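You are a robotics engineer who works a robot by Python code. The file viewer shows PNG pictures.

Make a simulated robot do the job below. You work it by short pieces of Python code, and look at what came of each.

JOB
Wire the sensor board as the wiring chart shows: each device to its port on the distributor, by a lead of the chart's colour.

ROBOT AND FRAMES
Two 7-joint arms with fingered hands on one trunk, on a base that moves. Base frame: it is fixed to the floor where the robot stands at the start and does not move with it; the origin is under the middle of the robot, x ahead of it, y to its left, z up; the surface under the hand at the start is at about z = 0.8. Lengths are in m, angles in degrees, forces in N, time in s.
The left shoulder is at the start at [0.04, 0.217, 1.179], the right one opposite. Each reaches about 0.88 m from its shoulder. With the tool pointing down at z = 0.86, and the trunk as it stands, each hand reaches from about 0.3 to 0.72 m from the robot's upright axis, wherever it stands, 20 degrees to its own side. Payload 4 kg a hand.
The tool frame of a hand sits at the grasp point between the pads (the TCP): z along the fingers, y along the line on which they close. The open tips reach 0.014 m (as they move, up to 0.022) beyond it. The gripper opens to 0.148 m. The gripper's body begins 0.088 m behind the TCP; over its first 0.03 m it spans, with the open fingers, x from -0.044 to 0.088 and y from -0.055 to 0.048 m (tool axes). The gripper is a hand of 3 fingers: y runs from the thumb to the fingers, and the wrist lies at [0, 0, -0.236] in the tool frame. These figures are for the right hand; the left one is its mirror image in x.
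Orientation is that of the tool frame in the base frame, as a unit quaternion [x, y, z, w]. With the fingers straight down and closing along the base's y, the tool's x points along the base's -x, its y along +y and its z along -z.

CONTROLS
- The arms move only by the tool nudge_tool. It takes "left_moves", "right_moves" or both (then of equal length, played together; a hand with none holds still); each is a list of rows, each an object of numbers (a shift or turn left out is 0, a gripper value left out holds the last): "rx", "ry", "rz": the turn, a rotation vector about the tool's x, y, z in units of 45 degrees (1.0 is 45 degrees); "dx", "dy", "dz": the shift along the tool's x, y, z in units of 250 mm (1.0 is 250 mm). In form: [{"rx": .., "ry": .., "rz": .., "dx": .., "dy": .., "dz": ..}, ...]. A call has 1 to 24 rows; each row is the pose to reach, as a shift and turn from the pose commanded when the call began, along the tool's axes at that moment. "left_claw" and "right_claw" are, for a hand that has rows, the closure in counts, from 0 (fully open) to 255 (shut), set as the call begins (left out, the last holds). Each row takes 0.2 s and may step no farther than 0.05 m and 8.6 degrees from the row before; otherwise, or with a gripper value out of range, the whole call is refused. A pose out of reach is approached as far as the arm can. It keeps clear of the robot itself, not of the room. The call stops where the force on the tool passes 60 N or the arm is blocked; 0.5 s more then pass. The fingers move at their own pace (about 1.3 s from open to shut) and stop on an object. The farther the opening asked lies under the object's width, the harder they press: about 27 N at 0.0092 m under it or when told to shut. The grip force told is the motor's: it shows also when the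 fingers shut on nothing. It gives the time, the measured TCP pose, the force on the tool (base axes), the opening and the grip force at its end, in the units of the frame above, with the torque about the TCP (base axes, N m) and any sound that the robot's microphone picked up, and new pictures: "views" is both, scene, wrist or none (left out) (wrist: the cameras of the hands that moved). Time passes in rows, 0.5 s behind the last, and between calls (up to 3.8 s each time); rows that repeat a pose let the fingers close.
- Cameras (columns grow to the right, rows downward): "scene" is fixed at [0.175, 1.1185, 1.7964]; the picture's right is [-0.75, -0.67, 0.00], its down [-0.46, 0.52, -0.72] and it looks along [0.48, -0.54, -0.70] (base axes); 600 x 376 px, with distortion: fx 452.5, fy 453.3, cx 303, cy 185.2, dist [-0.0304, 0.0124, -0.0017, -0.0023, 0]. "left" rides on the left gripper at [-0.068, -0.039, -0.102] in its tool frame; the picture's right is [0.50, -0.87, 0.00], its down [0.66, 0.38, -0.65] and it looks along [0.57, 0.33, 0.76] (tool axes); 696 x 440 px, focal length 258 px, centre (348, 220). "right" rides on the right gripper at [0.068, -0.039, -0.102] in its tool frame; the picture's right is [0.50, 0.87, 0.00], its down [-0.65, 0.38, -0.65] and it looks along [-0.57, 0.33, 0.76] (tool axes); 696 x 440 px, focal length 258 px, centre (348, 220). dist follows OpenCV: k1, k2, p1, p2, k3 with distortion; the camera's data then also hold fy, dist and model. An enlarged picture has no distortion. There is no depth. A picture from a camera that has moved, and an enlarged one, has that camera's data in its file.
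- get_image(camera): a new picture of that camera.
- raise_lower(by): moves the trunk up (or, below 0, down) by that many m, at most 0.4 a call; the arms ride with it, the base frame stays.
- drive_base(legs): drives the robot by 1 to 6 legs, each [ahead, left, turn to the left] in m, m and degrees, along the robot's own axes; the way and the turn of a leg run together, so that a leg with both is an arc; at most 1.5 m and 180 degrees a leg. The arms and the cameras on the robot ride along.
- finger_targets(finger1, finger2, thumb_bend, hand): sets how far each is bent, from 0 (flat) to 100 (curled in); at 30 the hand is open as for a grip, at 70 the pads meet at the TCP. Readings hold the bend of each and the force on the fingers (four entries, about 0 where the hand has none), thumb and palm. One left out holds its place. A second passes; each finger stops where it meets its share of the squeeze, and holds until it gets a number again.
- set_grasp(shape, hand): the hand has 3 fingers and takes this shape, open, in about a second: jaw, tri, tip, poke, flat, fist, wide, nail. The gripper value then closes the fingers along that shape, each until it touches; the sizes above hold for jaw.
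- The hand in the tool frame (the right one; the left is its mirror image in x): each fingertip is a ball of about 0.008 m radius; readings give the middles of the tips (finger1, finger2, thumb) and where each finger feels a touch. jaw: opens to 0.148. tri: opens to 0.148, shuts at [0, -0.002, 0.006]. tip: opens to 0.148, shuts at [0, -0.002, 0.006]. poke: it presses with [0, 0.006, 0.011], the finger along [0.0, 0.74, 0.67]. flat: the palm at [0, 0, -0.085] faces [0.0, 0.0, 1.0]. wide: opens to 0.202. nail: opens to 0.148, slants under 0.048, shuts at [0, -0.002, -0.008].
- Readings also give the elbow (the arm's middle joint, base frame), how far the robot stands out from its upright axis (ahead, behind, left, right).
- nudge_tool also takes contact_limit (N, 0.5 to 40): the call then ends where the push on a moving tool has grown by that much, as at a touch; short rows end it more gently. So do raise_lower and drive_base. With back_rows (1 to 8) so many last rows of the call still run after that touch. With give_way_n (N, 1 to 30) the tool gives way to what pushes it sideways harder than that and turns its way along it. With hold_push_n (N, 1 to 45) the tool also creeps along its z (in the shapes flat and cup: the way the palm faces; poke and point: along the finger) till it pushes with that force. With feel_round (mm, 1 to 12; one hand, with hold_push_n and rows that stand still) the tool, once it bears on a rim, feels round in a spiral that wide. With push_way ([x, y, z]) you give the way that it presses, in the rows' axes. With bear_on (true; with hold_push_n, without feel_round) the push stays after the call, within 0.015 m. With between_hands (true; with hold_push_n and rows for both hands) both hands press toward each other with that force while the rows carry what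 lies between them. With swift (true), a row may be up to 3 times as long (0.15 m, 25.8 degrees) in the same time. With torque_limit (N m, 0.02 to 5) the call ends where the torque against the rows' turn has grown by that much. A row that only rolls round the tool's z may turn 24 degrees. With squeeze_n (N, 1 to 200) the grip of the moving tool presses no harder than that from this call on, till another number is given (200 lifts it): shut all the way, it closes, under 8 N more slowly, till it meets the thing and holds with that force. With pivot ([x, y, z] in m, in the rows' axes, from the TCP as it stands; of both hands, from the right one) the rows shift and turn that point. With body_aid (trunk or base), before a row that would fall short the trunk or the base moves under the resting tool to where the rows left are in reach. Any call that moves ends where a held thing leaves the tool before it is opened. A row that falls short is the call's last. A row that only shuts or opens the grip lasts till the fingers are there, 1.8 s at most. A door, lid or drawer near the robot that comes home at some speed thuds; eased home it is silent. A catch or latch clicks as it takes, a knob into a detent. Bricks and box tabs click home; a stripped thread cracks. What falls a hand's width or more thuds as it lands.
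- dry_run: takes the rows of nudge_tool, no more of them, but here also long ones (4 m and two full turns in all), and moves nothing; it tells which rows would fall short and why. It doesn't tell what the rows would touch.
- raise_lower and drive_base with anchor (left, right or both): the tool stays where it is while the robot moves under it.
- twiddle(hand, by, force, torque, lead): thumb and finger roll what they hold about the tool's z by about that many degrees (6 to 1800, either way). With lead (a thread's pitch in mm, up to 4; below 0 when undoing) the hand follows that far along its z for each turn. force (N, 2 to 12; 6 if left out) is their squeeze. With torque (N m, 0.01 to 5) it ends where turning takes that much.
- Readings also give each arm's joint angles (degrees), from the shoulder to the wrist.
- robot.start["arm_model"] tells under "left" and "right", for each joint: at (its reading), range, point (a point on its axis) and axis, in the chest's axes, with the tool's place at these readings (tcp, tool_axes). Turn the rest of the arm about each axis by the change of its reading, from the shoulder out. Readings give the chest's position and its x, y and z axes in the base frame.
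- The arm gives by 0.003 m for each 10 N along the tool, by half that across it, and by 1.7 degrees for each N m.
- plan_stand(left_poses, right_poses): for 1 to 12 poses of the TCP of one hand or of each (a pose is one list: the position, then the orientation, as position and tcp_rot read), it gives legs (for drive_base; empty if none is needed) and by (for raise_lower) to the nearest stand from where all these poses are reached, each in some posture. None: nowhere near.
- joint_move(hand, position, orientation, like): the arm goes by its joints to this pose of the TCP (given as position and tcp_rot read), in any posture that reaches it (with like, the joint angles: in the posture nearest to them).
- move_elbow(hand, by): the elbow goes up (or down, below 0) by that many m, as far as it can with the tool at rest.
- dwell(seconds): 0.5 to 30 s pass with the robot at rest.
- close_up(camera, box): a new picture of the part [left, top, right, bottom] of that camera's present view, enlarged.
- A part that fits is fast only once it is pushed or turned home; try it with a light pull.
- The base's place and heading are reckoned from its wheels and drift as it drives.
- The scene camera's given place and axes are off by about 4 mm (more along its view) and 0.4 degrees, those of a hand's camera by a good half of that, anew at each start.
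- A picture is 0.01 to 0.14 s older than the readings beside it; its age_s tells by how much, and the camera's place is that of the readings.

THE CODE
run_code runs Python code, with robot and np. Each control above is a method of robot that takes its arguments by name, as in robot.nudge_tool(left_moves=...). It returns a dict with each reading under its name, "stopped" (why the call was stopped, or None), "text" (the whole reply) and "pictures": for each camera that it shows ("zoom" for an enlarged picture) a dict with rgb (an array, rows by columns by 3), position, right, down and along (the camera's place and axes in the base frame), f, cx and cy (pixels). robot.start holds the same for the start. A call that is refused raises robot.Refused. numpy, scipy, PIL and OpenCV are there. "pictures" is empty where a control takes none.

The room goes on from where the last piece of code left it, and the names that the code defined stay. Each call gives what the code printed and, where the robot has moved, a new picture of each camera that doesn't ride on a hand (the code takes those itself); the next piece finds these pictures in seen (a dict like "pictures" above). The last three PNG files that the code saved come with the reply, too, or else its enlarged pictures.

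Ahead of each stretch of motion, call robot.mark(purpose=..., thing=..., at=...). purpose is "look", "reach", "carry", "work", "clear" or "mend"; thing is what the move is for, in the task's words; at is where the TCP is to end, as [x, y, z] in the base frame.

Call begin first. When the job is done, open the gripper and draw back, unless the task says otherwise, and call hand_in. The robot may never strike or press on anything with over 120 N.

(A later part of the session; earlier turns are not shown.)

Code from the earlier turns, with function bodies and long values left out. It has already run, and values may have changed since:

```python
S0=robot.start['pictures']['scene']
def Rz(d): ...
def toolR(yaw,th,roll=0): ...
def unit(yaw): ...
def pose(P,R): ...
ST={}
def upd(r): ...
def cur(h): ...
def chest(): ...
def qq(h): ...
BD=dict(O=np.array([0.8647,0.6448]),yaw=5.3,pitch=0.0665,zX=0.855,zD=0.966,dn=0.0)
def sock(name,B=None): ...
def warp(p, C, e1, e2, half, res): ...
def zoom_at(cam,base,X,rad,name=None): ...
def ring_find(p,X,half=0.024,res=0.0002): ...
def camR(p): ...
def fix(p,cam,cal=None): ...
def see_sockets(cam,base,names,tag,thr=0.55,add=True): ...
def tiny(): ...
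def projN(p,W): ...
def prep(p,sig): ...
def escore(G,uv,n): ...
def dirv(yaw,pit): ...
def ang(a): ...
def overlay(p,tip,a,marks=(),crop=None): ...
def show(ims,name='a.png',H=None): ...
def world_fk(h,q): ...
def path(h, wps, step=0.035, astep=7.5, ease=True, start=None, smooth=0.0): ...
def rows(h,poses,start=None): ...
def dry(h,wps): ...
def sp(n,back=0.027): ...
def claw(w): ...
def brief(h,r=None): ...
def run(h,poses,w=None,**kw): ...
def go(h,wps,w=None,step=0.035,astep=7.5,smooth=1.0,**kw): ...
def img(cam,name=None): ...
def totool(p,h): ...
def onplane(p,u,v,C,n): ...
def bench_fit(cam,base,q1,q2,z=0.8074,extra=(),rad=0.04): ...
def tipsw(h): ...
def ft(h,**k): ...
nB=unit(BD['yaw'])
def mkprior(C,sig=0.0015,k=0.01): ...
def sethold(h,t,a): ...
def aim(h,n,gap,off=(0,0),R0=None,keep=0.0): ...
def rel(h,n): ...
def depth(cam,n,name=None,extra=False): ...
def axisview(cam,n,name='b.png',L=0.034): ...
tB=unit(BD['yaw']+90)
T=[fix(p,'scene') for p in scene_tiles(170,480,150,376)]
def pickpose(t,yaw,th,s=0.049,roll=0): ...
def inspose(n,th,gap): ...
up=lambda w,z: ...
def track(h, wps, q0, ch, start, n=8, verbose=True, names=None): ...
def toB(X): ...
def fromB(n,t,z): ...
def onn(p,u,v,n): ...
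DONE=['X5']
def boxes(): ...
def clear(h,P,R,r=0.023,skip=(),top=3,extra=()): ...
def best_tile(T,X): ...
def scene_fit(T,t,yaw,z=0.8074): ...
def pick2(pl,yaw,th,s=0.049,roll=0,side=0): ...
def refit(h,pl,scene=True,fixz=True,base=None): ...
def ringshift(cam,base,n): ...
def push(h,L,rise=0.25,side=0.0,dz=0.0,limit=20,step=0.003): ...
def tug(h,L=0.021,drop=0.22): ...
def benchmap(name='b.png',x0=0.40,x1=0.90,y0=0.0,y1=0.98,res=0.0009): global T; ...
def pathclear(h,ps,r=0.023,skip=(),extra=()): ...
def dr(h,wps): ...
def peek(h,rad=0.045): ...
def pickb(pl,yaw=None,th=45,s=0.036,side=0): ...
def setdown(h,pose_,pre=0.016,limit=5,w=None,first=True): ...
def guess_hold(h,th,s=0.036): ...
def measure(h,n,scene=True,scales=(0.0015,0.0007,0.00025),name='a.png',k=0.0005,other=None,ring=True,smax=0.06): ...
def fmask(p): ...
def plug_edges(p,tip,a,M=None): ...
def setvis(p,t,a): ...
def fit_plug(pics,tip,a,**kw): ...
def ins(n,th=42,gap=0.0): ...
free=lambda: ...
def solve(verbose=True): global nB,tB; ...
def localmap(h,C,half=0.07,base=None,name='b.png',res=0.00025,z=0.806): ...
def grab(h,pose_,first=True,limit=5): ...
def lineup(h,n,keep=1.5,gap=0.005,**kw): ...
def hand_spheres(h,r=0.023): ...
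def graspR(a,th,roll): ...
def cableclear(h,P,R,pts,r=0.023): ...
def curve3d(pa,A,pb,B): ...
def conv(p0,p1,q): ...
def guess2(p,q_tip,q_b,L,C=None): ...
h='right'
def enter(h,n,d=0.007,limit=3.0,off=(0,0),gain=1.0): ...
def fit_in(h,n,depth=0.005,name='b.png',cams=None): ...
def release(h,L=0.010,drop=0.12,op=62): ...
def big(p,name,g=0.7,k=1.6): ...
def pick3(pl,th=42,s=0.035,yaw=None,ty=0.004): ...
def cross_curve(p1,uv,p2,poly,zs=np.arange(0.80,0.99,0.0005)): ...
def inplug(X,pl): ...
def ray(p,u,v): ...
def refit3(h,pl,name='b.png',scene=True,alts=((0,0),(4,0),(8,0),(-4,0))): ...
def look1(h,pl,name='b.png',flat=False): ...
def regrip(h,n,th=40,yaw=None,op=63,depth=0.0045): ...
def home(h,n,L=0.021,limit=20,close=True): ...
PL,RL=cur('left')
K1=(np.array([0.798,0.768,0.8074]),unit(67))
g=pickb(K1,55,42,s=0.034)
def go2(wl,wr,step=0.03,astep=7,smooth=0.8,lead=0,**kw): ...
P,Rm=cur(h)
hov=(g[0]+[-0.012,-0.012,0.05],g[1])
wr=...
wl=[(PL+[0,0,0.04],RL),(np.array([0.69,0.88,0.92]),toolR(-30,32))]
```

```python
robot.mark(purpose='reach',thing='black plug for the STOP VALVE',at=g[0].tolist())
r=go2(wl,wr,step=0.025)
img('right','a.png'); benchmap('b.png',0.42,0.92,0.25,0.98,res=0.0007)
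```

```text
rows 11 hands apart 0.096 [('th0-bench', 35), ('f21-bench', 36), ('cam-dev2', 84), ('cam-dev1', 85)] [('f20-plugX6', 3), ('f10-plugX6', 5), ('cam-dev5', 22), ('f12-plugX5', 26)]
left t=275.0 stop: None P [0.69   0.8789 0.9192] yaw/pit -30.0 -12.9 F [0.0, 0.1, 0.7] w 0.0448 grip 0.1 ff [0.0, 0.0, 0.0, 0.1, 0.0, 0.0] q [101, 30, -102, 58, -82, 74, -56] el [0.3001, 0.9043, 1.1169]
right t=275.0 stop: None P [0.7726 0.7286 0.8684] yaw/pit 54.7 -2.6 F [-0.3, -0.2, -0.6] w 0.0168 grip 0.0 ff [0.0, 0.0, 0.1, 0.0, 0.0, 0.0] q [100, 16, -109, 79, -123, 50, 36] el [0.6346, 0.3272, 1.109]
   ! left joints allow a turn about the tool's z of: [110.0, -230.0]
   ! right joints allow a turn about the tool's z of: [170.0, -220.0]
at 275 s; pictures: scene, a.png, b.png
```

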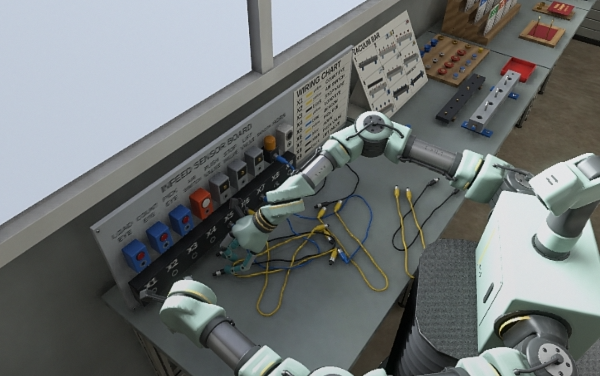

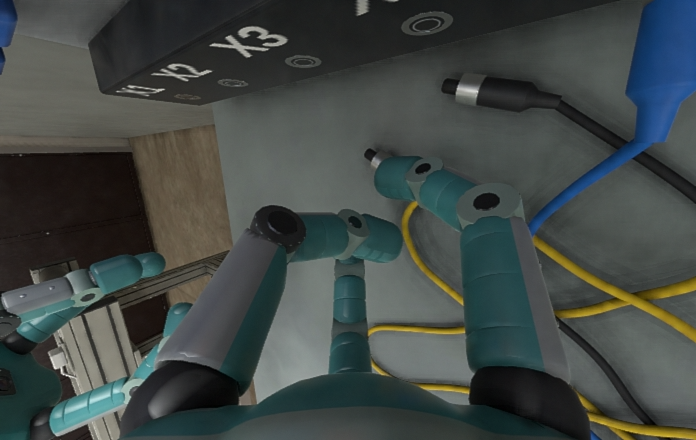

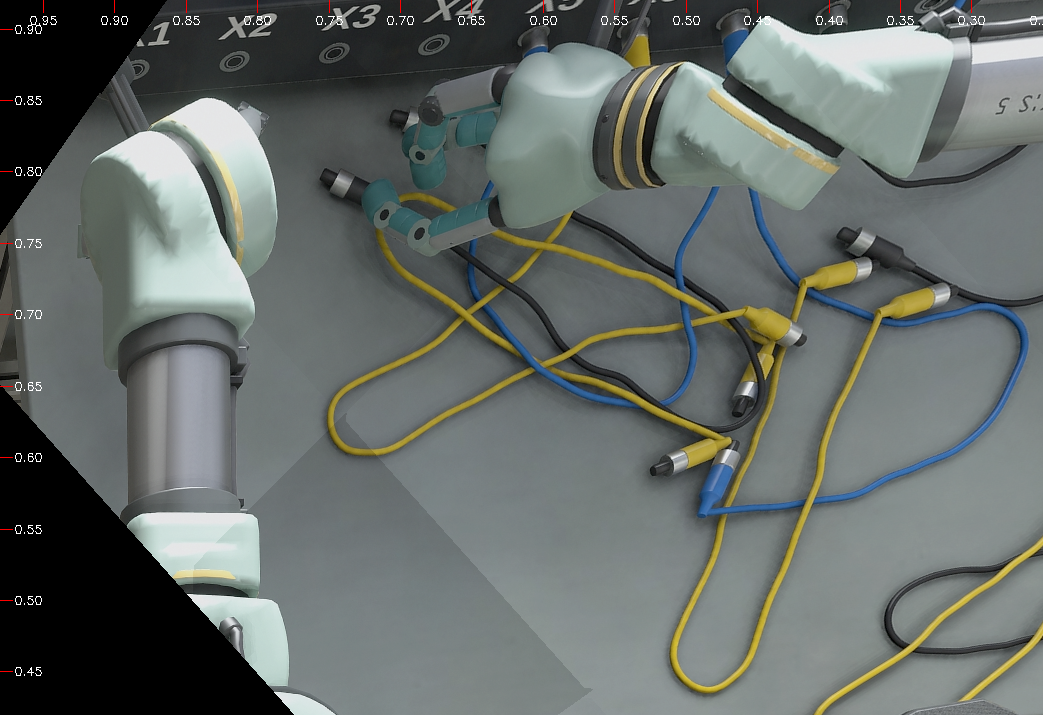

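```python
bl=fix(img('left'),'left'); br=fix(img('right'),'right')
c=np.array([0.785,0.725,0.807])
p1=fix(zoom_at('left',bl,c,0.05),'left'); p2=fix(zoom_at('scene',fix(S0,'scene'),c,0.05),'scene')
t,a,s=fit_plug([p2],np.array([0.797,0.755,0.8074]),unit(64),scales=(0.002,0.001,0.0005)); print(t,ang(a),s); K1=(t,a)
show([overlay(p1,t,a),overlay(p2,t,a)],'a.png',H=380)
K2,im=bench_fit('right',img('right'),(443,86),(558,101)); show([im],'b.png',H=300)
```

```text
[0.7943 0.7577 0.8074] (np.float64(59.67183057286827), np.float64(0.0)) 0.4039416356416162
[0.8367 0.7073 0.8074] [78.9  0. ] 0.49
at 275 s; pictures: a.png, b.png
```

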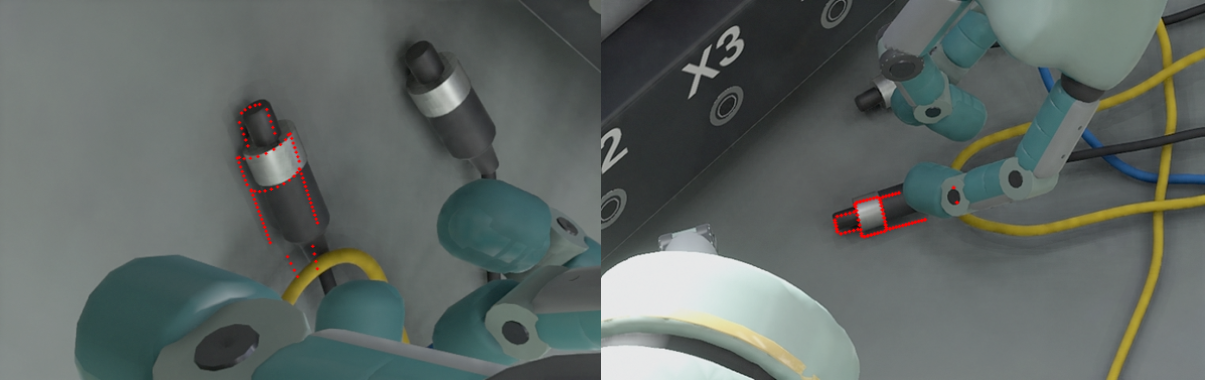

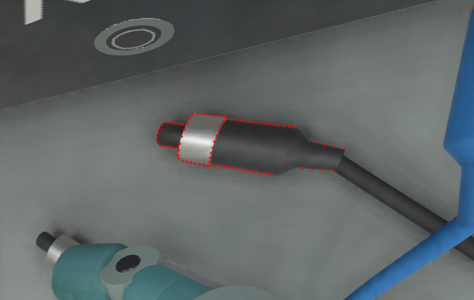

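```python
t,a,s=fit_plug([p2,p1],np.array([0.7943,0.7577,0.8074]),unit(64),scales=(0.0015,0.0008,0.0004)); print(t,ang(a),s); K1=(t,a)
show([overlay(p1,t,a),overlay(p2,t,a)],'a.png',H=330)
g=pickb(K1,ang(a)[0]-8,42,s=0.033); print(g[0],clear(h,*g,top=5)); dr(h,[up(g,0.02),g])
```

```text
[0.7958 0.7569 0.8074] (np.float64(64.53015256890464), np.float64(0.0)) 0.831807895861844
[0.7827 0.7287 0.8182] ['f11-bench 9', 'f21-bench 9', 'th0-bench 11', 'cam-dist 19', 'f12-plugX5 20']
every row is in reach
at 275 s; pictures: scene, a.png
```

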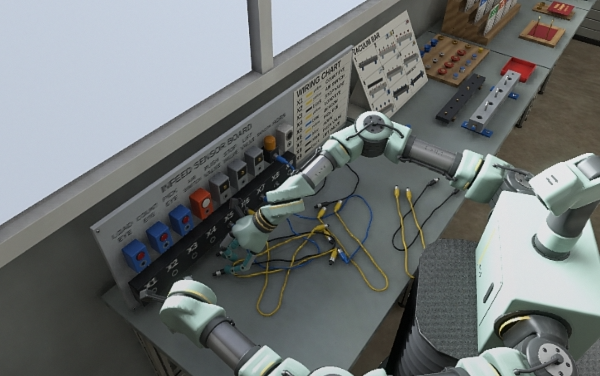

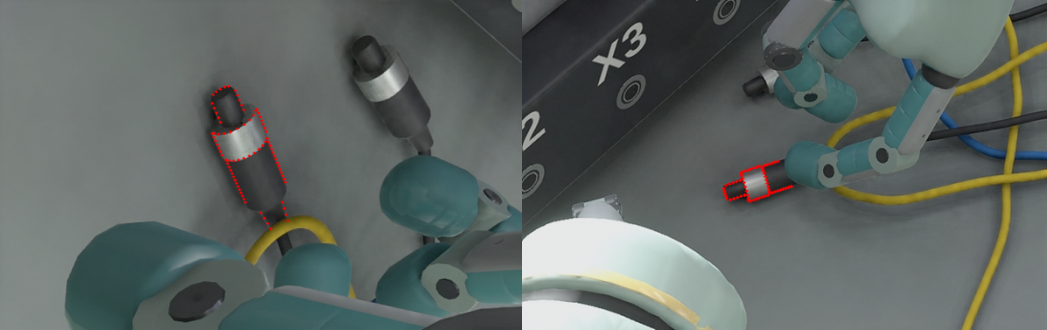

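```python
def grab(h,pose_,first=True,limit=5,thumb=None,pre=0.016,fin=82):
    r=setdown(h,pose_,limit=limit,first=first,pre=pre)
    z=tipsw(h)[:2,2]
    if z.max()>0.8115 or abs(z[0]-z[1])>0.003: print('NOT DOWN'); return False
    if ST[h+'_force'][2]<2.5:
        P,Rm=cur(h); run(h,[(P+[0,0,-0.002],Rm)])
    k=dict(thumb_bend=thumb) if thumb else {}
    ft(h,finger1=69,finger2=69,**k); t=np.array(ST[h+'_fingertips'])
    if abs(t[0,0]+t[1,0])>0.006: print('UNEVEN'); return False
    ft(h,finger1=fin,finger2=fin); t=np.array(ST[h+'_fingertips'])
    return abs(t[0,0]-t[1,0])>0.02 and min(ST[h+'_finger forces'][:2])>5.5
g=pickb(K1,ang(K1[1])[0]-5,36,s=0.034); print(clear(h,*g,top=5))
r=go(h,[up(g,0.016)],step=0.015)
K1n,ims=refit(h,K1,scene=False); show(ims,'b.png')
if np.linalg.norm(K1n[0]-K1[0])<0.004:
    g=pickb(K1n,ang(K1[1])[0]-5,36,s=0.034); ok=grab(h,g,first=False,thumb=97); print(ok); peek(h)
```

```text
['f11-bench 11', 'f21-bench 11', 'cam-dist 12', 'th0-bench 13', 'cam-dev5 14']
right t=276.5 stop: None P [0.7838 0.7301 0.8335] yaw/pit 59.6 -9.2 F [0.2, -0.1, -0.1] w 0.0169 grip 0.1 ff [0.0, 0.0, 0.0, 0.1, 0.0, 0.1] q [96, 13, -108, 68, -108, 51, 15] el [0.6275, 0.3435, 1.0867]
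   ! right joints allow a turn about the tool's z of: [190.0, -180.0]
plug [0.7968 0.7572 0.8074] yaw 65.3 score 0.50 moved [1.  0.3 0. ]
right t=278.8 stop: stopped in row 6 (right hand): the force on the tool changed by as much as was asked; the commanded pose now lies on the row's line, as far along as the tool got P [0.7839 0.7283 0.8219] yaw/pit 60.0 -8.9 F [1.0, 1.2, 5.3] w 0.0169 grip 2.3 ff [2.5, 2.0, 0.0, 0.0, 0.1, 0.0] q [95, 13, -109, 68, -109, 49, 16] el [0.6285, 0.3456, 1.076]
   ! right_touch: [[0.0147, 0.015, 0.0153], [-0.0153, 0.0157, 0.0155], -]
   ! right joints allow a turn about the tool's z of: [190.0, -190.0]
   ! stopped in row 6 (right hand): the force on the tool changed by as much as was asked; the commanded pose now lies on the row's line, as far along as the tool got
   err [-0.2 -0.5  3.9] [[0.018, 0.0116, 0.0063], [-0.019, 0.0126, 0.0059], [0.0002, 0.0186, -0.0176]] [0.81   0.8097 0.8252]
right t=280.2 P [0.782  0.7283 0.8215] F [-0.6, -0.7, 4.4] ff [2.6, 2.6, 0.0, 0.1, 0.0, 0.1] grip 3.2 tips [[0.0176, 0.0069, 0.0095], [-0.0149, 0.0063, 0.01], [-0.0007, 0.026, -0.0329]] [63.0, 64.0, 97.0] z [0.8098 0.8097 0.8328] ['right_touch: [[0.0167, 0.011, 0.0194], [-0.0132, 0.0097, 0.0188], -]']
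right t=281.9 P [0.7837 0.7276 0.8205] F [-0.8, -0.4, 0.3] ff [6.4, 6.6, 0.0, 0.0, 0.1, 0.0] grip 6.5 tips [[0.0132, 0.0038, 0.0075], [-0.0133, 0.0024, 0.0081], [-0.0007, 0.026, -0.0329]] [67.0, 66.0, 98.0] z [0.8122 0.8125 0.8319] ['right_touch: [[0.0077, 0.0039, 0.0084], [-0.0081, 0.0037, 0.0073], -]']
True
at 282 s; pictures: scene, b.png, a.png
```

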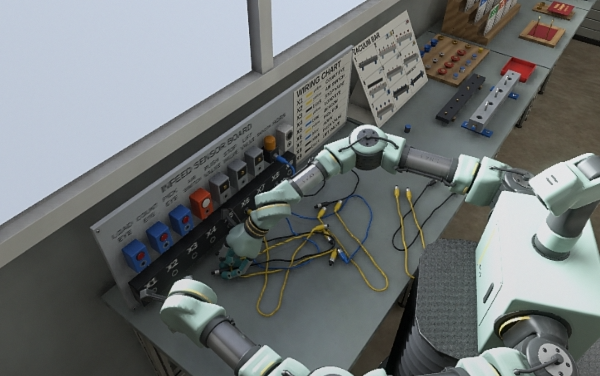

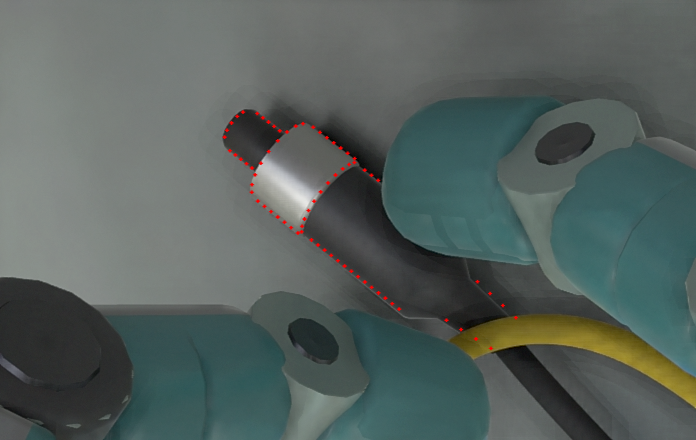

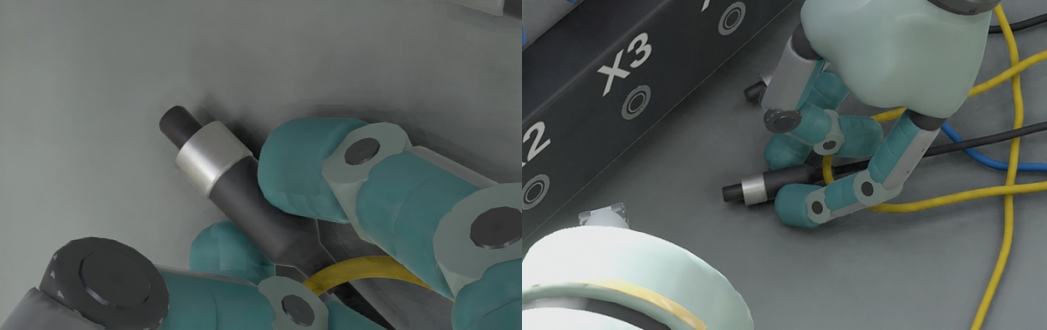

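```python
P,Rm=cur(h); guess_hold(h,33,0.033)
fin=aim(h,'D6',0.02,R0=toolR(BD['yaw'],33))
robot.mark(purpose='carry',thing='black plug to the STOP VALVE',at=fin[0].tolist())
wps=[(P+unit(90)*0.012+[-0.003,0,0.03],toolR(60,40)),(np.array([0.772,0.715,0.93]),toolR(45,50)),(np.array([0.778,0.63,0.99]),toolR(15,52)),(np.array([0.795,0.545,1.02]),toolR(0,45)),fin]
ps=path(h,wps,0.025,6,smooth=0.8); print(len(ps),pathclear(h,ps,r=0.013),dr(h,wps))
r=go(h,wps,step=0.025,astep=6,smooth=0.8)
measure(h,'D6',name='a.png')
big(zoom_at('scene',fix(S0,'scene'),np.array([0.73,0.61,0.86]),0.16),'b.png',k=1.4)
```

```text
every row is in reach
17 [('cam-dev5', 7), ('cam-dev4', 7), ('th2-dev6', 37), ('f10-dev6', 44)] True
right t=286.0 stop: None P [0.8047 0.5642 0.9782] yaw/pit 4.8 -12.2 F [-0.4, -0.1, -0.9] w 0.0322 grip 6.2 ff [5.8, 6.4, 0.0, 0.0, 0.0, 0.0] q [117, 22, -111, 85, -125, 92, 58] el [0.6158, 0.2759, 1.2022]
   ! right_touch: [[0.0072, 0.0049, 0.0094], [-0.0088, 0.0036, 0.0083], -]
   ! right joints allow a turn about the tool's z of: [140.0, -230.0]
cam shift [0.8 0.1 0.6] was [-20.3  -1.9  -1.7  -0.1  -0.2] now (n,t,z,yaw,pitch) [-21.8  -4.5   1.3  -6.3   7.5] score 0.81 s 32.3 pinch off [-0.3 -0.8  1.5] th 25
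at 286 s; pictures: scene, a.png, b.png
```

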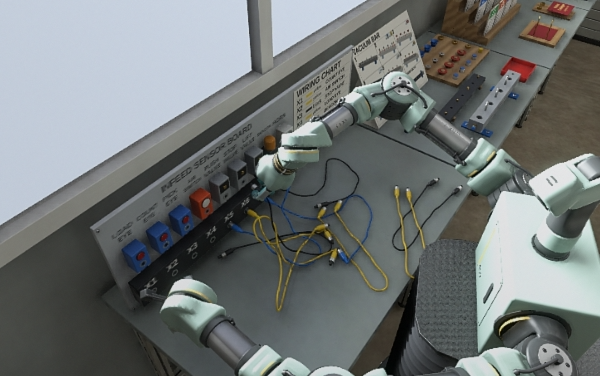

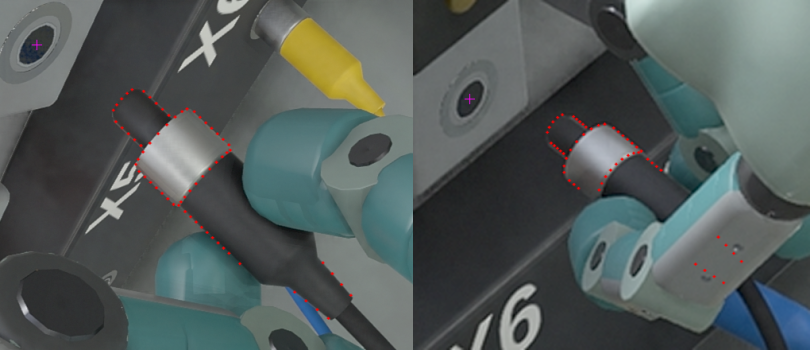

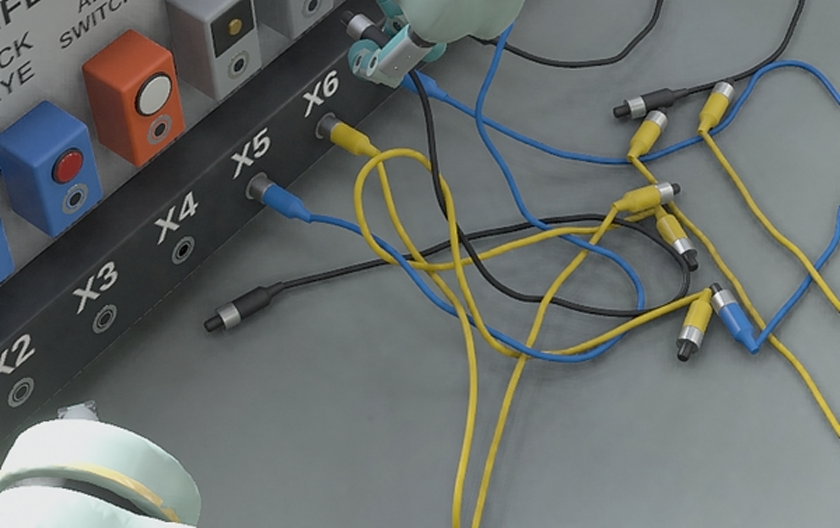

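```python
for keep in (1.5,3,5): print(keep,clear(h,*aim(h,'D6',-0.007,keep=keep),r=0.013,top=3))
r=go(h,[aim(h,'D6',0.0045,keep=3)],step=0.008,astep=5)
measure(h,'D6',name='b.png')
show([axisview(h,'D6',None),axisview('scene','D6',None)],'a.png',H=230)
big(zoom_at('scene',fix(S0,'scene'),sock('D6')+[-0.02,0,0.03],0.06),'c.png',k=1.0)
```

```text
1.5 ['th2-dev6 2', 'f10-dev6 14', 'f20-dev6 16']
3 ['th2-dev6 3', 'f10-dev6 14', 'f20-dev6 16']
5 ['th2-dev6 5', 'f10-dev6 15', 'f20-dev6 16']
right t=287.6 stop: None P [0.8223 0.5686 0.9803] yaw/pit 9.4 -17.0 F [0.0, 0.6, -0.8] w 0.0322 grip 5.7 ff [5.6, 6.3, 0.1, 0.0, 0.0, 0.0] q [115, 22, -110, 76, -119, 91, 45] el [0.62, 0.2833, 1.1969]
   ! right_touch: [[0.007, 0.0052, 0.0095], [-0.0084, 0.0037, 0.0087], -]
   ! right joints allow a turn about the tool's z of: [150.0, -220.0]
cam shift [ 1.  -0.1  0.2] was [-4.4  1.   0.7 -1.7  2.7] now (n,t,z,yaw,pitch) [-5.2  0.9  0.3 -1.3  3.2] score 0.85 s 31.5 pinch off [-0.1 -0.5  2.1] th 25
at 288 s; pictures: scene, b.png, a.png, c.png
```

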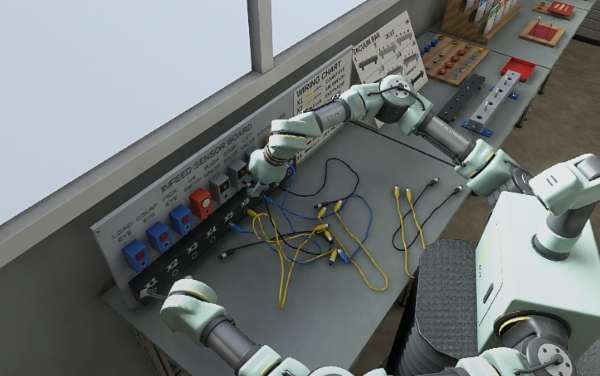

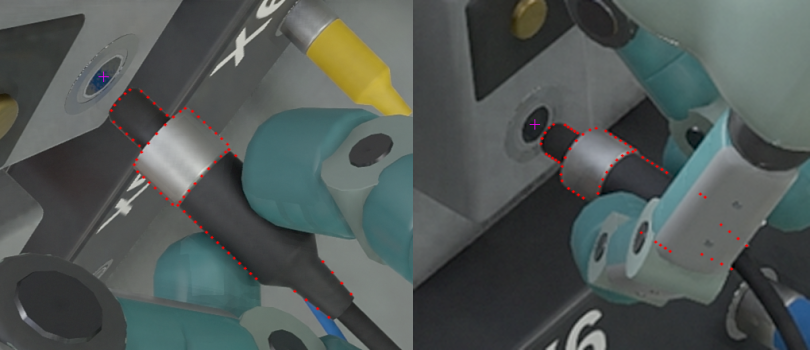

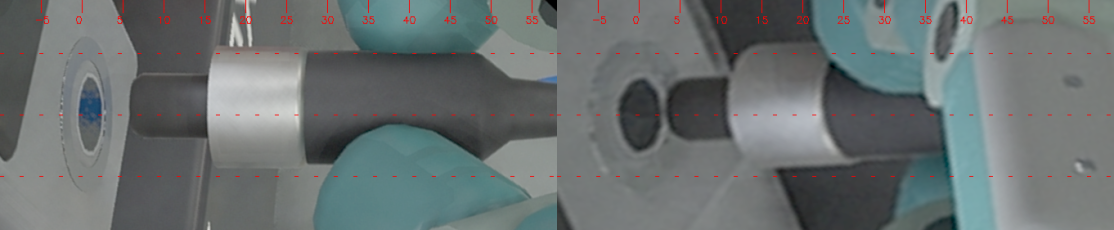

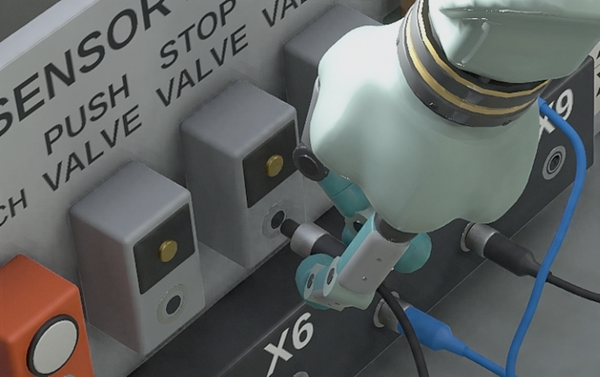

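```python
robot.mark(purpose='work',thing='push the black plug into the STOP VALVE',at=(cur(h)[0]+nB*0.014).tolist())
r=enter(h,'D6',d=0.008,limit=3.5,gain=0.7)
t,a=fit_in(h,'D6',depth=0.004)
big(zoom_at('scene',fix(S0,'scene'),sock('D6')+[-0.02,0,0.03],0.05),'c.png',k=0.9)
```

```text
right t=289.5 stop: stopped in row 5 (right hand): the force on the tool changed by as much as was asked; the commanded pose now lies on the row's line, as far along as the tool got P [0.8312 0.5694 0.9795] yaw/pit 9.4 -17.1 F [-1.6, -0.8, -0.1] w 0.0316 grip 6.1 ff [5.6, 6.2, 0.0, 0.1, 0.0, 0.1] q [114, 21, -110, 73, -118, 91, 43] el [0.6202, 0.2853, 1.1931]
   ! right_touch: [[0.0068, 0.0059, 0.0086], [-0.0084, 0.0058, 0.0083], -]
   ! right joints allow a turn about the tool's z of: [150.0, -210.0]
   ! stopped in row 5 (right hand): the force on the tool changed by as much as was asked; the commanded pose now lies on the row's line, as far along as the tool got
   rel [ 3.7  1.  -0.5 -1.3  3.1] F [-1.7 -0.7 -0.1]
D6 nose [ 3.1 -0.  -0. ] yaw,pitch [-0.6  5. ] boot [-46.7   0.5  -4.4] score 0.77
at 290 s; pictures: scene, a.png, b.png, c.png
```

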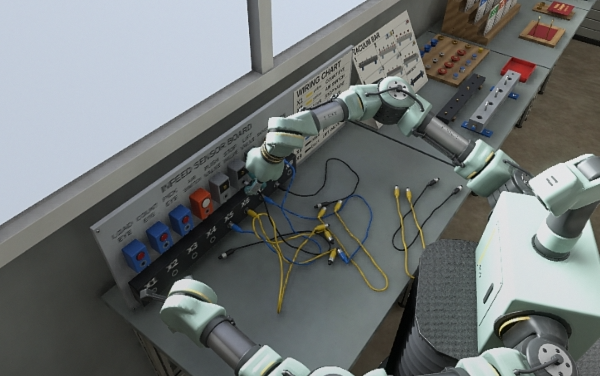

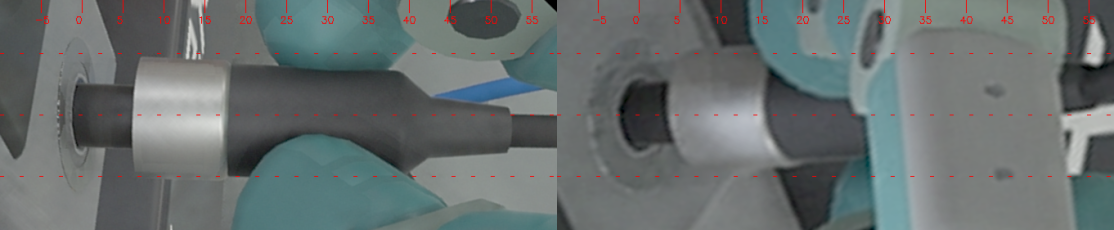

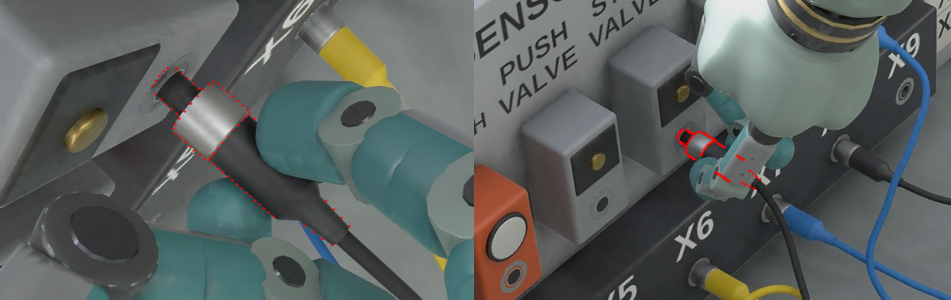

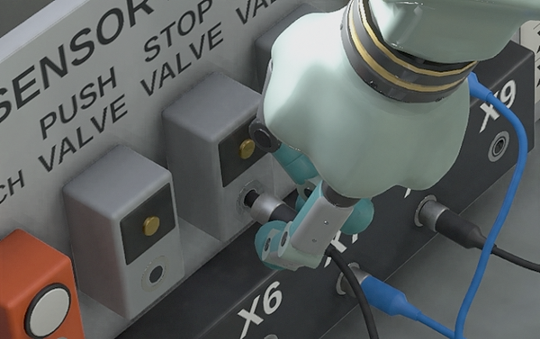

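```python
r=push(h,0.006,rise=0.35,limit=5.5)
t,a=fit_in(h,'D6',depth=0.005)
show([axisview(h,'D6',None),axisview('scene','D6',None)],'a.png',H=230); print(ST[h+'_finger forces'],clear(h,*cur(h),r=0.013))
```

```text
right t=291.1 stop: None P [0.8378 0.5691 0.984 ] yaw/pit 9.3 -17.2 F [-4.6, -0.6, 0.4] w 0.0302 grip 5.8 ff [5.5, 5.8, 0.0, 0.0, 0.0, 0.0] q [114, 20, -110, 71, -118, 91, 41] el [0.622, 0.2888, 1.1931]
   ! right_touch: [[0.0073, 0.0087, 0.0143], [-0.0077, 0.0083, 0.0147], -]
   ! right joints allow a turn about the tool's z of: [150.0, -210.0]
   F(n,t,z) [-4.6 -0.2  0.4] [[0.01, 0.0056, 0.0066], [-0.0109, 0.0051, 0.0067]]
D6 nose [3.2 0.1 0.8] yaw,pitch [-2.   9.5] boot [-46.    1.8  -7.5] score 0.60
[5.5, 5.8, 0.0, 0.0, 0.0, 0.0] ['th2-dev6 0', 'f10-dev6 10', 'f20-dev6 12']
at 291 s; pictures: scene, b.png, a.png
```

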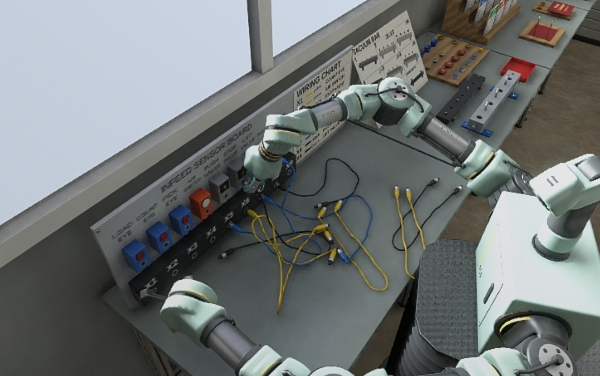

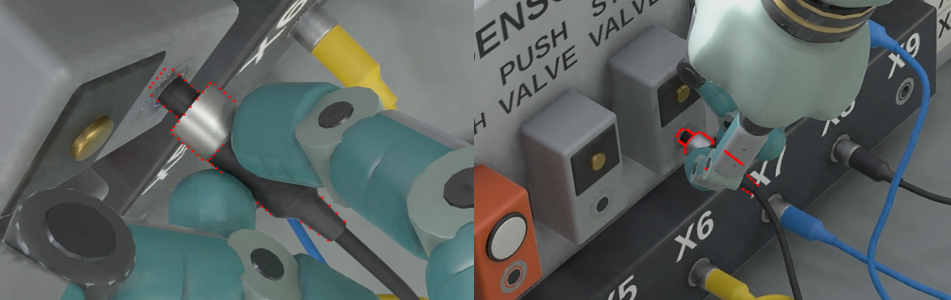

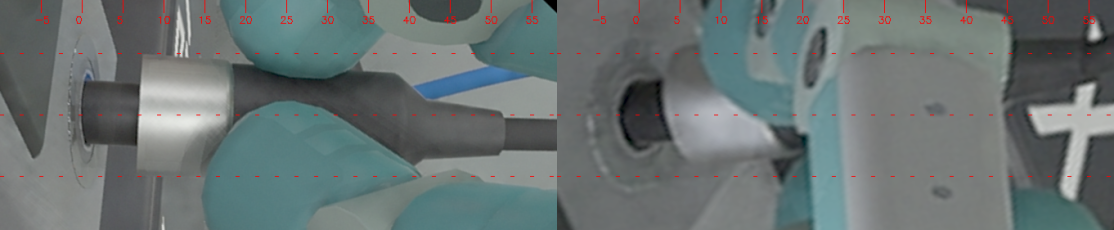

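```python
robot.mark(purpose='work',thing='take the black plug by its boot and push it home',at=(sock('D6')-nB*0.04).tolist())
def regrip(h,n,th=40,yaw=None,op=63,depth=0.0045,dz0=-0.0025,thumb=None):
    ft(h,finger1=op,finger2=op,**(dict(thumb_bend=thumb) if thumb else {}))
    t,a=fit_in(h,n,depth=depth,name='a.png'); B=Rz(-BD['yaw']); b=B@(t-0.05*a-sock(n)); d=(B@(t-sock(n)))[0]
    if not(0.0015<d<0.008): print('CHECK'); return None
    side=np.clip(b[1],-0.004,0.004)*0.7; dz=np.clip(b[2],-0.008,0.002)*0.45+dz0+0.0005
    Rm=toolR(BD['yaw'] if yaw is None else yaw,th); tp=np.array(ST[h+'_fingertips']); cx=(tp[0,0]+tp[1,0])/2
    Pn=sock(n)-nB*(0.0498-np.clip(d,0.003,0.0055))+tB*side+[0,0,dz]-Rm@np.array([cx/2,0.002,0.006])
    r=go(h,[(Pn,Rm)],step=0.012,astep=6)
    print('   tips(n,t,z)',np.round(1000*(tipsw(h)[:2]-sock(n))@Rz(BD['yaw']),1).tolist())
    return fit_in(h,n,depth=depth)
o=regrip(h,'D6',th=40,depth=0.0035)
```

```text
right t=292.2 P [0.8396 0.5677 0.9822] F [0.4, 0.2, 0.0] ff [0.1, 0.0, 0.1, 0.1, 0.0, 0.1] grip 0.1 tips [[0.018, 0.0111, 0.006], [-0.0169, 0.0102, 0.0062], [-0.0007, 0.026, -0.0329]] [63.0, 63.0, 98.0] z [0.9716 0.9721 0.9991] []
D6 nose [ 2.4  1.7 -3.9] yaw,pitch [ 3.6 -0.6] boot [-47.5  -1.4  -3.4] score 0.66
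right t=293.5 stop: None P [0.811  0.5693 0.9746] yaw/pit 4.8 -5.1 F [0.1, -0.2, 0.2] w 0.031 grip 0.0 ff [0.0, 0.1, 0.0, 0.0, 0.0, 0.0] q [117, 22, -114, 90, -133, 91, 65] el [0.6164, 0.2767, 1.2038]
   ! right joints allow a turn about the tool's z of: [130.0, -250.0]
   tips(n,t,z) [[-52.6, -15.4, -7.3], [-52.5, 21.1, -6.5]]
D6 nose [ 2.7  0.1 -0.4] yaw,pitch [-1.3  8.1] boot [-46.8   1.3  -7.5] score 0.80
at 293 s; pictures: scene, a.png, b.png
```

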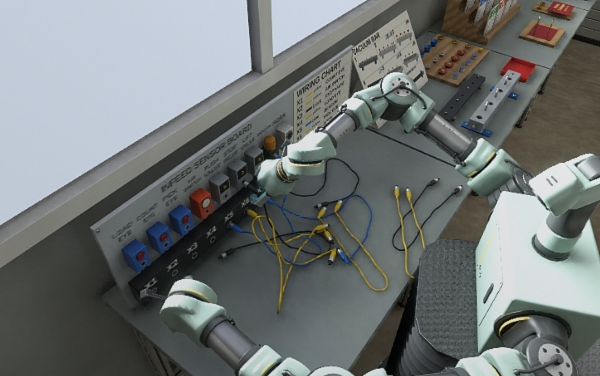

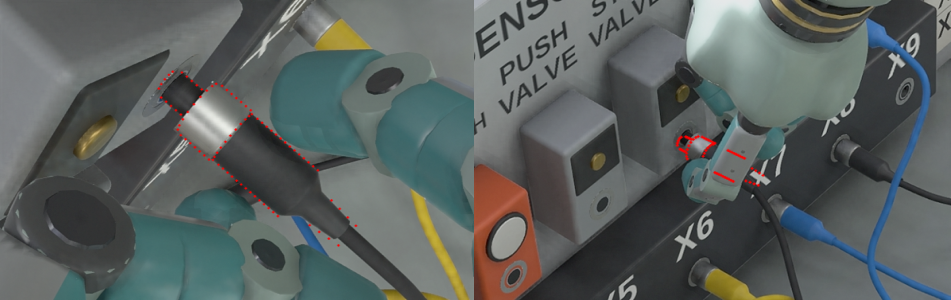

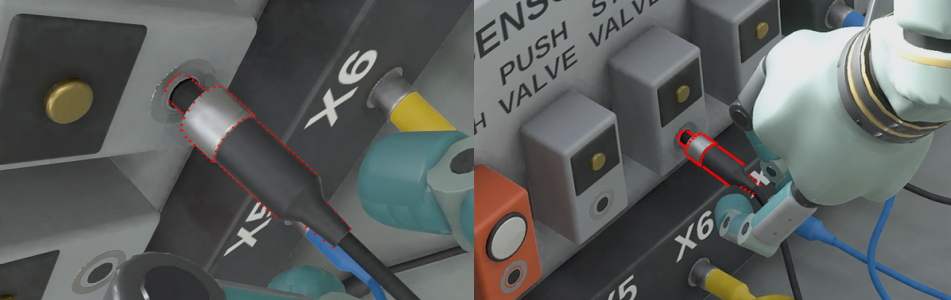

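```python
P,Rm=cur(h)
r=run(h,[(P-tB*0.0015+[0,0,-0.0055],Rm)])
T_=1000*(tipsw(h)[:2]-sock('D6'))@Rz(BD['yaw']); print(np.round(T_,1))
ft(h,finger1=80,finger2=80)
T_=1000*(tipsw(h)[:2]-sock('D6'))@Rz(BD['yaw']); print(np.round(T_,1))
t,a=fit_in(h,'D6',depth=0.004)
```

```text
right t=294.2 stop: None P [0.8101 0.5664 0.9683] yaw/pit 4.8 -5.1 F [0.5, 1.2, 0.3] w 0.0311 grip 0.1 ff [0.0, 0.0, 0.0, 0.0, 0.0, 0.0] q [116, 22, -114, 90, -133, 91, 66] el [0.6165, 0.2794, 1.2014]
   ! right joints allow a turn about the tool's z of: [130.0, -250.0]
[[-53.7 -18.2 -13.6]
 [-53.6  18.3 -12.8]]
right t=295.3 P [0.809  0.5656 0.967 ] F [-2.9, 0.3, -1.0] ff [8.3, 6.1, 0.0, 0.0, 0.1, 0.0] grip 7.1 tips [[0.0087, 0.0002, 0.0001], [-0.0081, 0.0006, -0.0004], [0.0, 0.0256, -0.0361]] [72.0, 72.0, 100.0] z [0.9668 0.9669 0.9784] ['right_touch: [[0.0033, -0.001, 0.0015], [-0.0027, -0.001, 0.0013], -]']
[[-50.3  -9.6  -3.4]
 [-50.9   7.2  -3.3]]
D6 nose [2.9 1.  1.4] yaw,pitch [0.2 1.8] boot [-47.1   0.8  -0.1] score 0.76
at 295 s; pictures: scene, b.png
```

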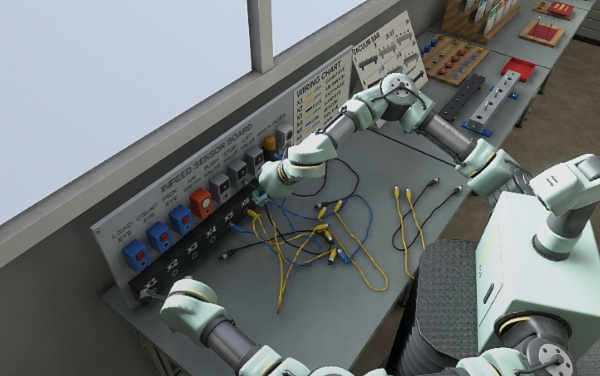

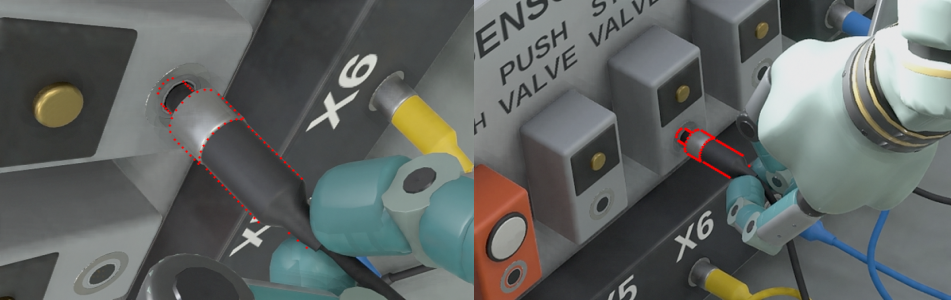

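```python
r=push(h,0.023,rise=0.22,side=0.0005,dz=0.0,limit=20)
show([axisview(h,'D6',None),axisview('scene','D6',None)],'a.png',H=230)
```

```text
right t=297.6 stop: None P [0.8276 0.5698 0.9694] yaw/pit 4.8 -5.8 F [-12.9, 0.4, -2.7] w 0.0265 grip 12.0 ff [11.7, 12.6, 0.1, 0.0, 0.0, 0.1] q [115, 21, -113, 85, -132, 89, 62] el [0.6193, 0.2817, 1.1918]
   ! right_touch: [[0.0027, 0.0034, 0.0001], [-0.0017, 0.003, -0.0001], -]
   ! right joints allow a turn about the tool's z of: [130.0, -240.0]
   ! heard: snap
   F(n,t,z) [-12.8   1.5  -2.7] [[0.0053, 0.0077, 0.0003], [-0.0055, 0.0058, -0.0013]]
at 298 s; pictures: scene, a.png
```

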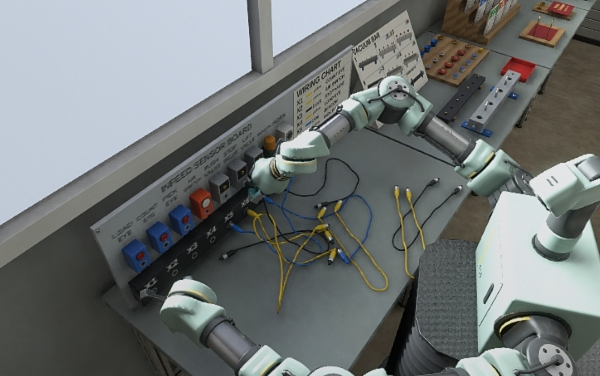

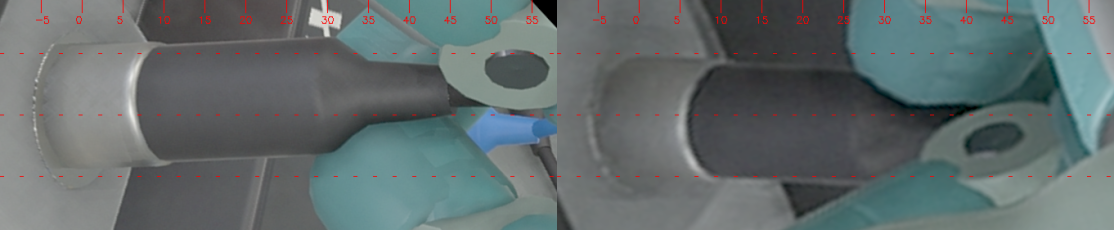

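```python
robot.mark(purpose='clear',thing='black plug seated in the STOP VALVE',at=(cur(h)[0]-nB*0.03+[0,0,0.03]).tolist())
release(h,L=0.007); DONE.append('D6')
benchmap('b.png',0.42,0.92,0.25,0.98,res=0.0007)
K2,im=scene_fit(T,(0.825,0.715),80); show([im],'a.png',H=300)
```

```text
right t=298.8 stop: None P [0.825  0.5684 0.9679] yaw/pit 4.8 -5.5 F [-2.2, 0.7, -5.0] w 0.0262 grip 0.0 ff [0.1, 0.0, 0.0, 0.0, 0.0, 0.1] q [115, 22, -114, 86, -132, 90, 63] el [0.618, 0.2787, 1.1965]
   ! right joints allow a turn about the tool's z of: [130.0, -240.0]
   F(n,t,z) [-2.1  0.9 -5. ]
right t=299.9 P [0.8254 0.568  0.9722] F [0.5, 0.3, 0.0] ff [0.1, 0.0, 0.1, 0.1, 0.0, 0.0] grip 0.0 tips [[0.0199, 0.0119, 0.0062], [-0.0201, 0.0117, 0.0058], [-0.0006, 0.027, -0.0348]] [62.0, 62.0, 98.0] z [0.9598 0.9603 0.9817] []
[0.818  0.7118 0.8074] 75.4 0.44
at 300 s; pictures: scene, b.png, a.png
```

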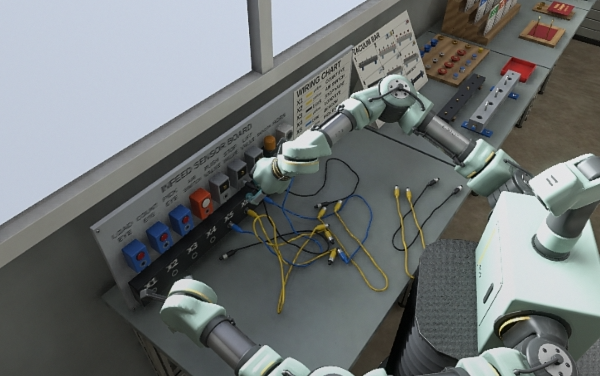

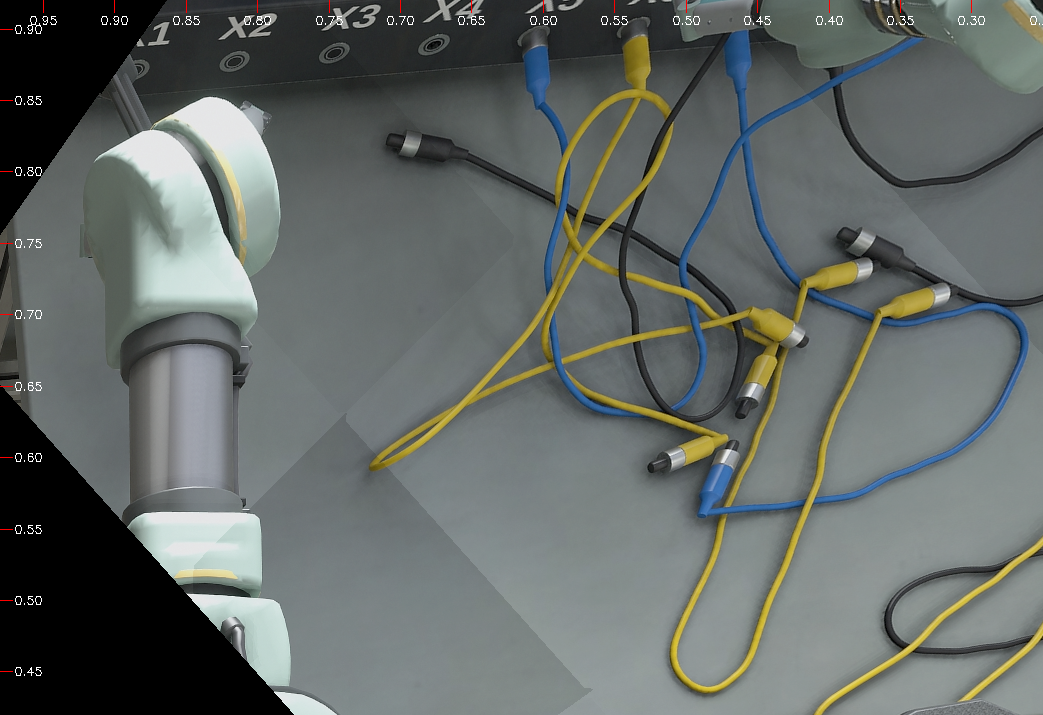

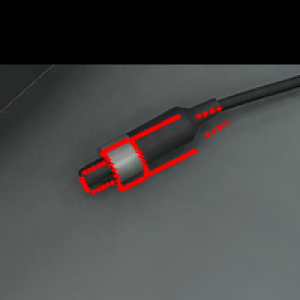

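```python
show([axisview('right','D6',None),axisview('scene','D6',None)],'a.png',H=200)
L='left'
robot.mark(purpose='reach',thing='black plug for port X3',at=[0.80,0.675,0.84])
ft(L,finger1=70,finger2=70,thumb_bend=0)
pl=img(L,'b.png')
K2,ims=refit(L,(np.array([0.821,0.711,0.8074]),unit(80)),base=pl); show(ims,'c.png',H=260)
```

```text
left t=301.3 P [0.69   0.8783 0.9194] F [0.2, -0.1, 0.9] ff [0.1, 0.1, 0.0, 0.0, 0.1, 0.1] grip 0.0 tips [[-0.0082, 0.0038, 0.0069], [0.0085, 0.0046, 0.0059], [0.0005, -0.1004, -0.0068]] [69.0, 70.0, 33.0] z [0.9115 0.912  0.9785] []
plug [0.8181 0.7119 0.8074] yaw 75.8 score 0.74 moved [-2.9  0.9  0. ]
at 301 s; pictures: scene, a.png, b.png, c.png
```

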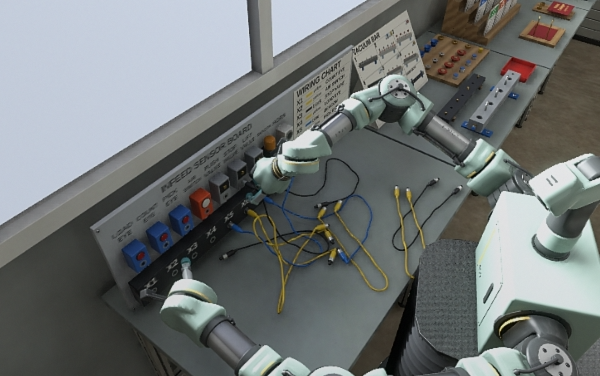

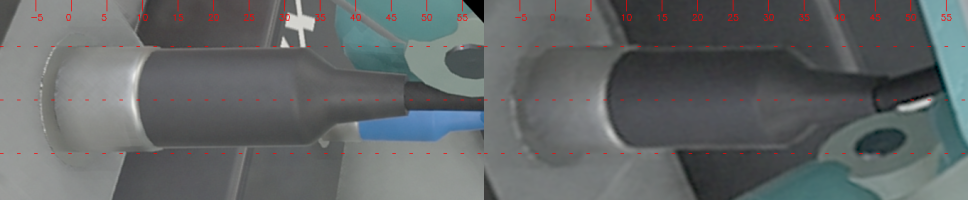

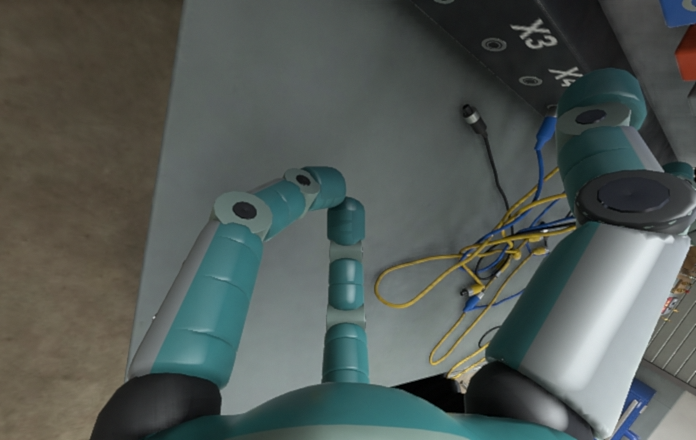

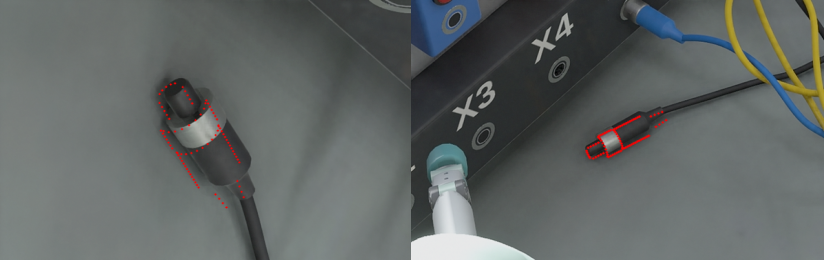

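```python
r=robot.get_image(camera='left'); print({k:v for k,v in r.items() if k.startswith('left_') and ('tips' in k or 'bend' in k)}, r.get('clock'))
print(r['text'][:600])
```

```text
{} None
taken
at 301 s; pictures: none, as the robot has not moved
```

```python
pl=img(L,'b.png'); r=upd(robot.dwell(seconds=0.5)); print(ST['clock'],ST['left_fingertips'],ST['left_bend'])
```

```text
301.8 [[-0.0082, 0.0038, 0.0069], [0.0085, 0.0046, 0.0059], [-0.0001, -0.1152, -0.0158]] [69.0, 70.0, 21.0]
at 302 s; pictures: scene, b.png
```

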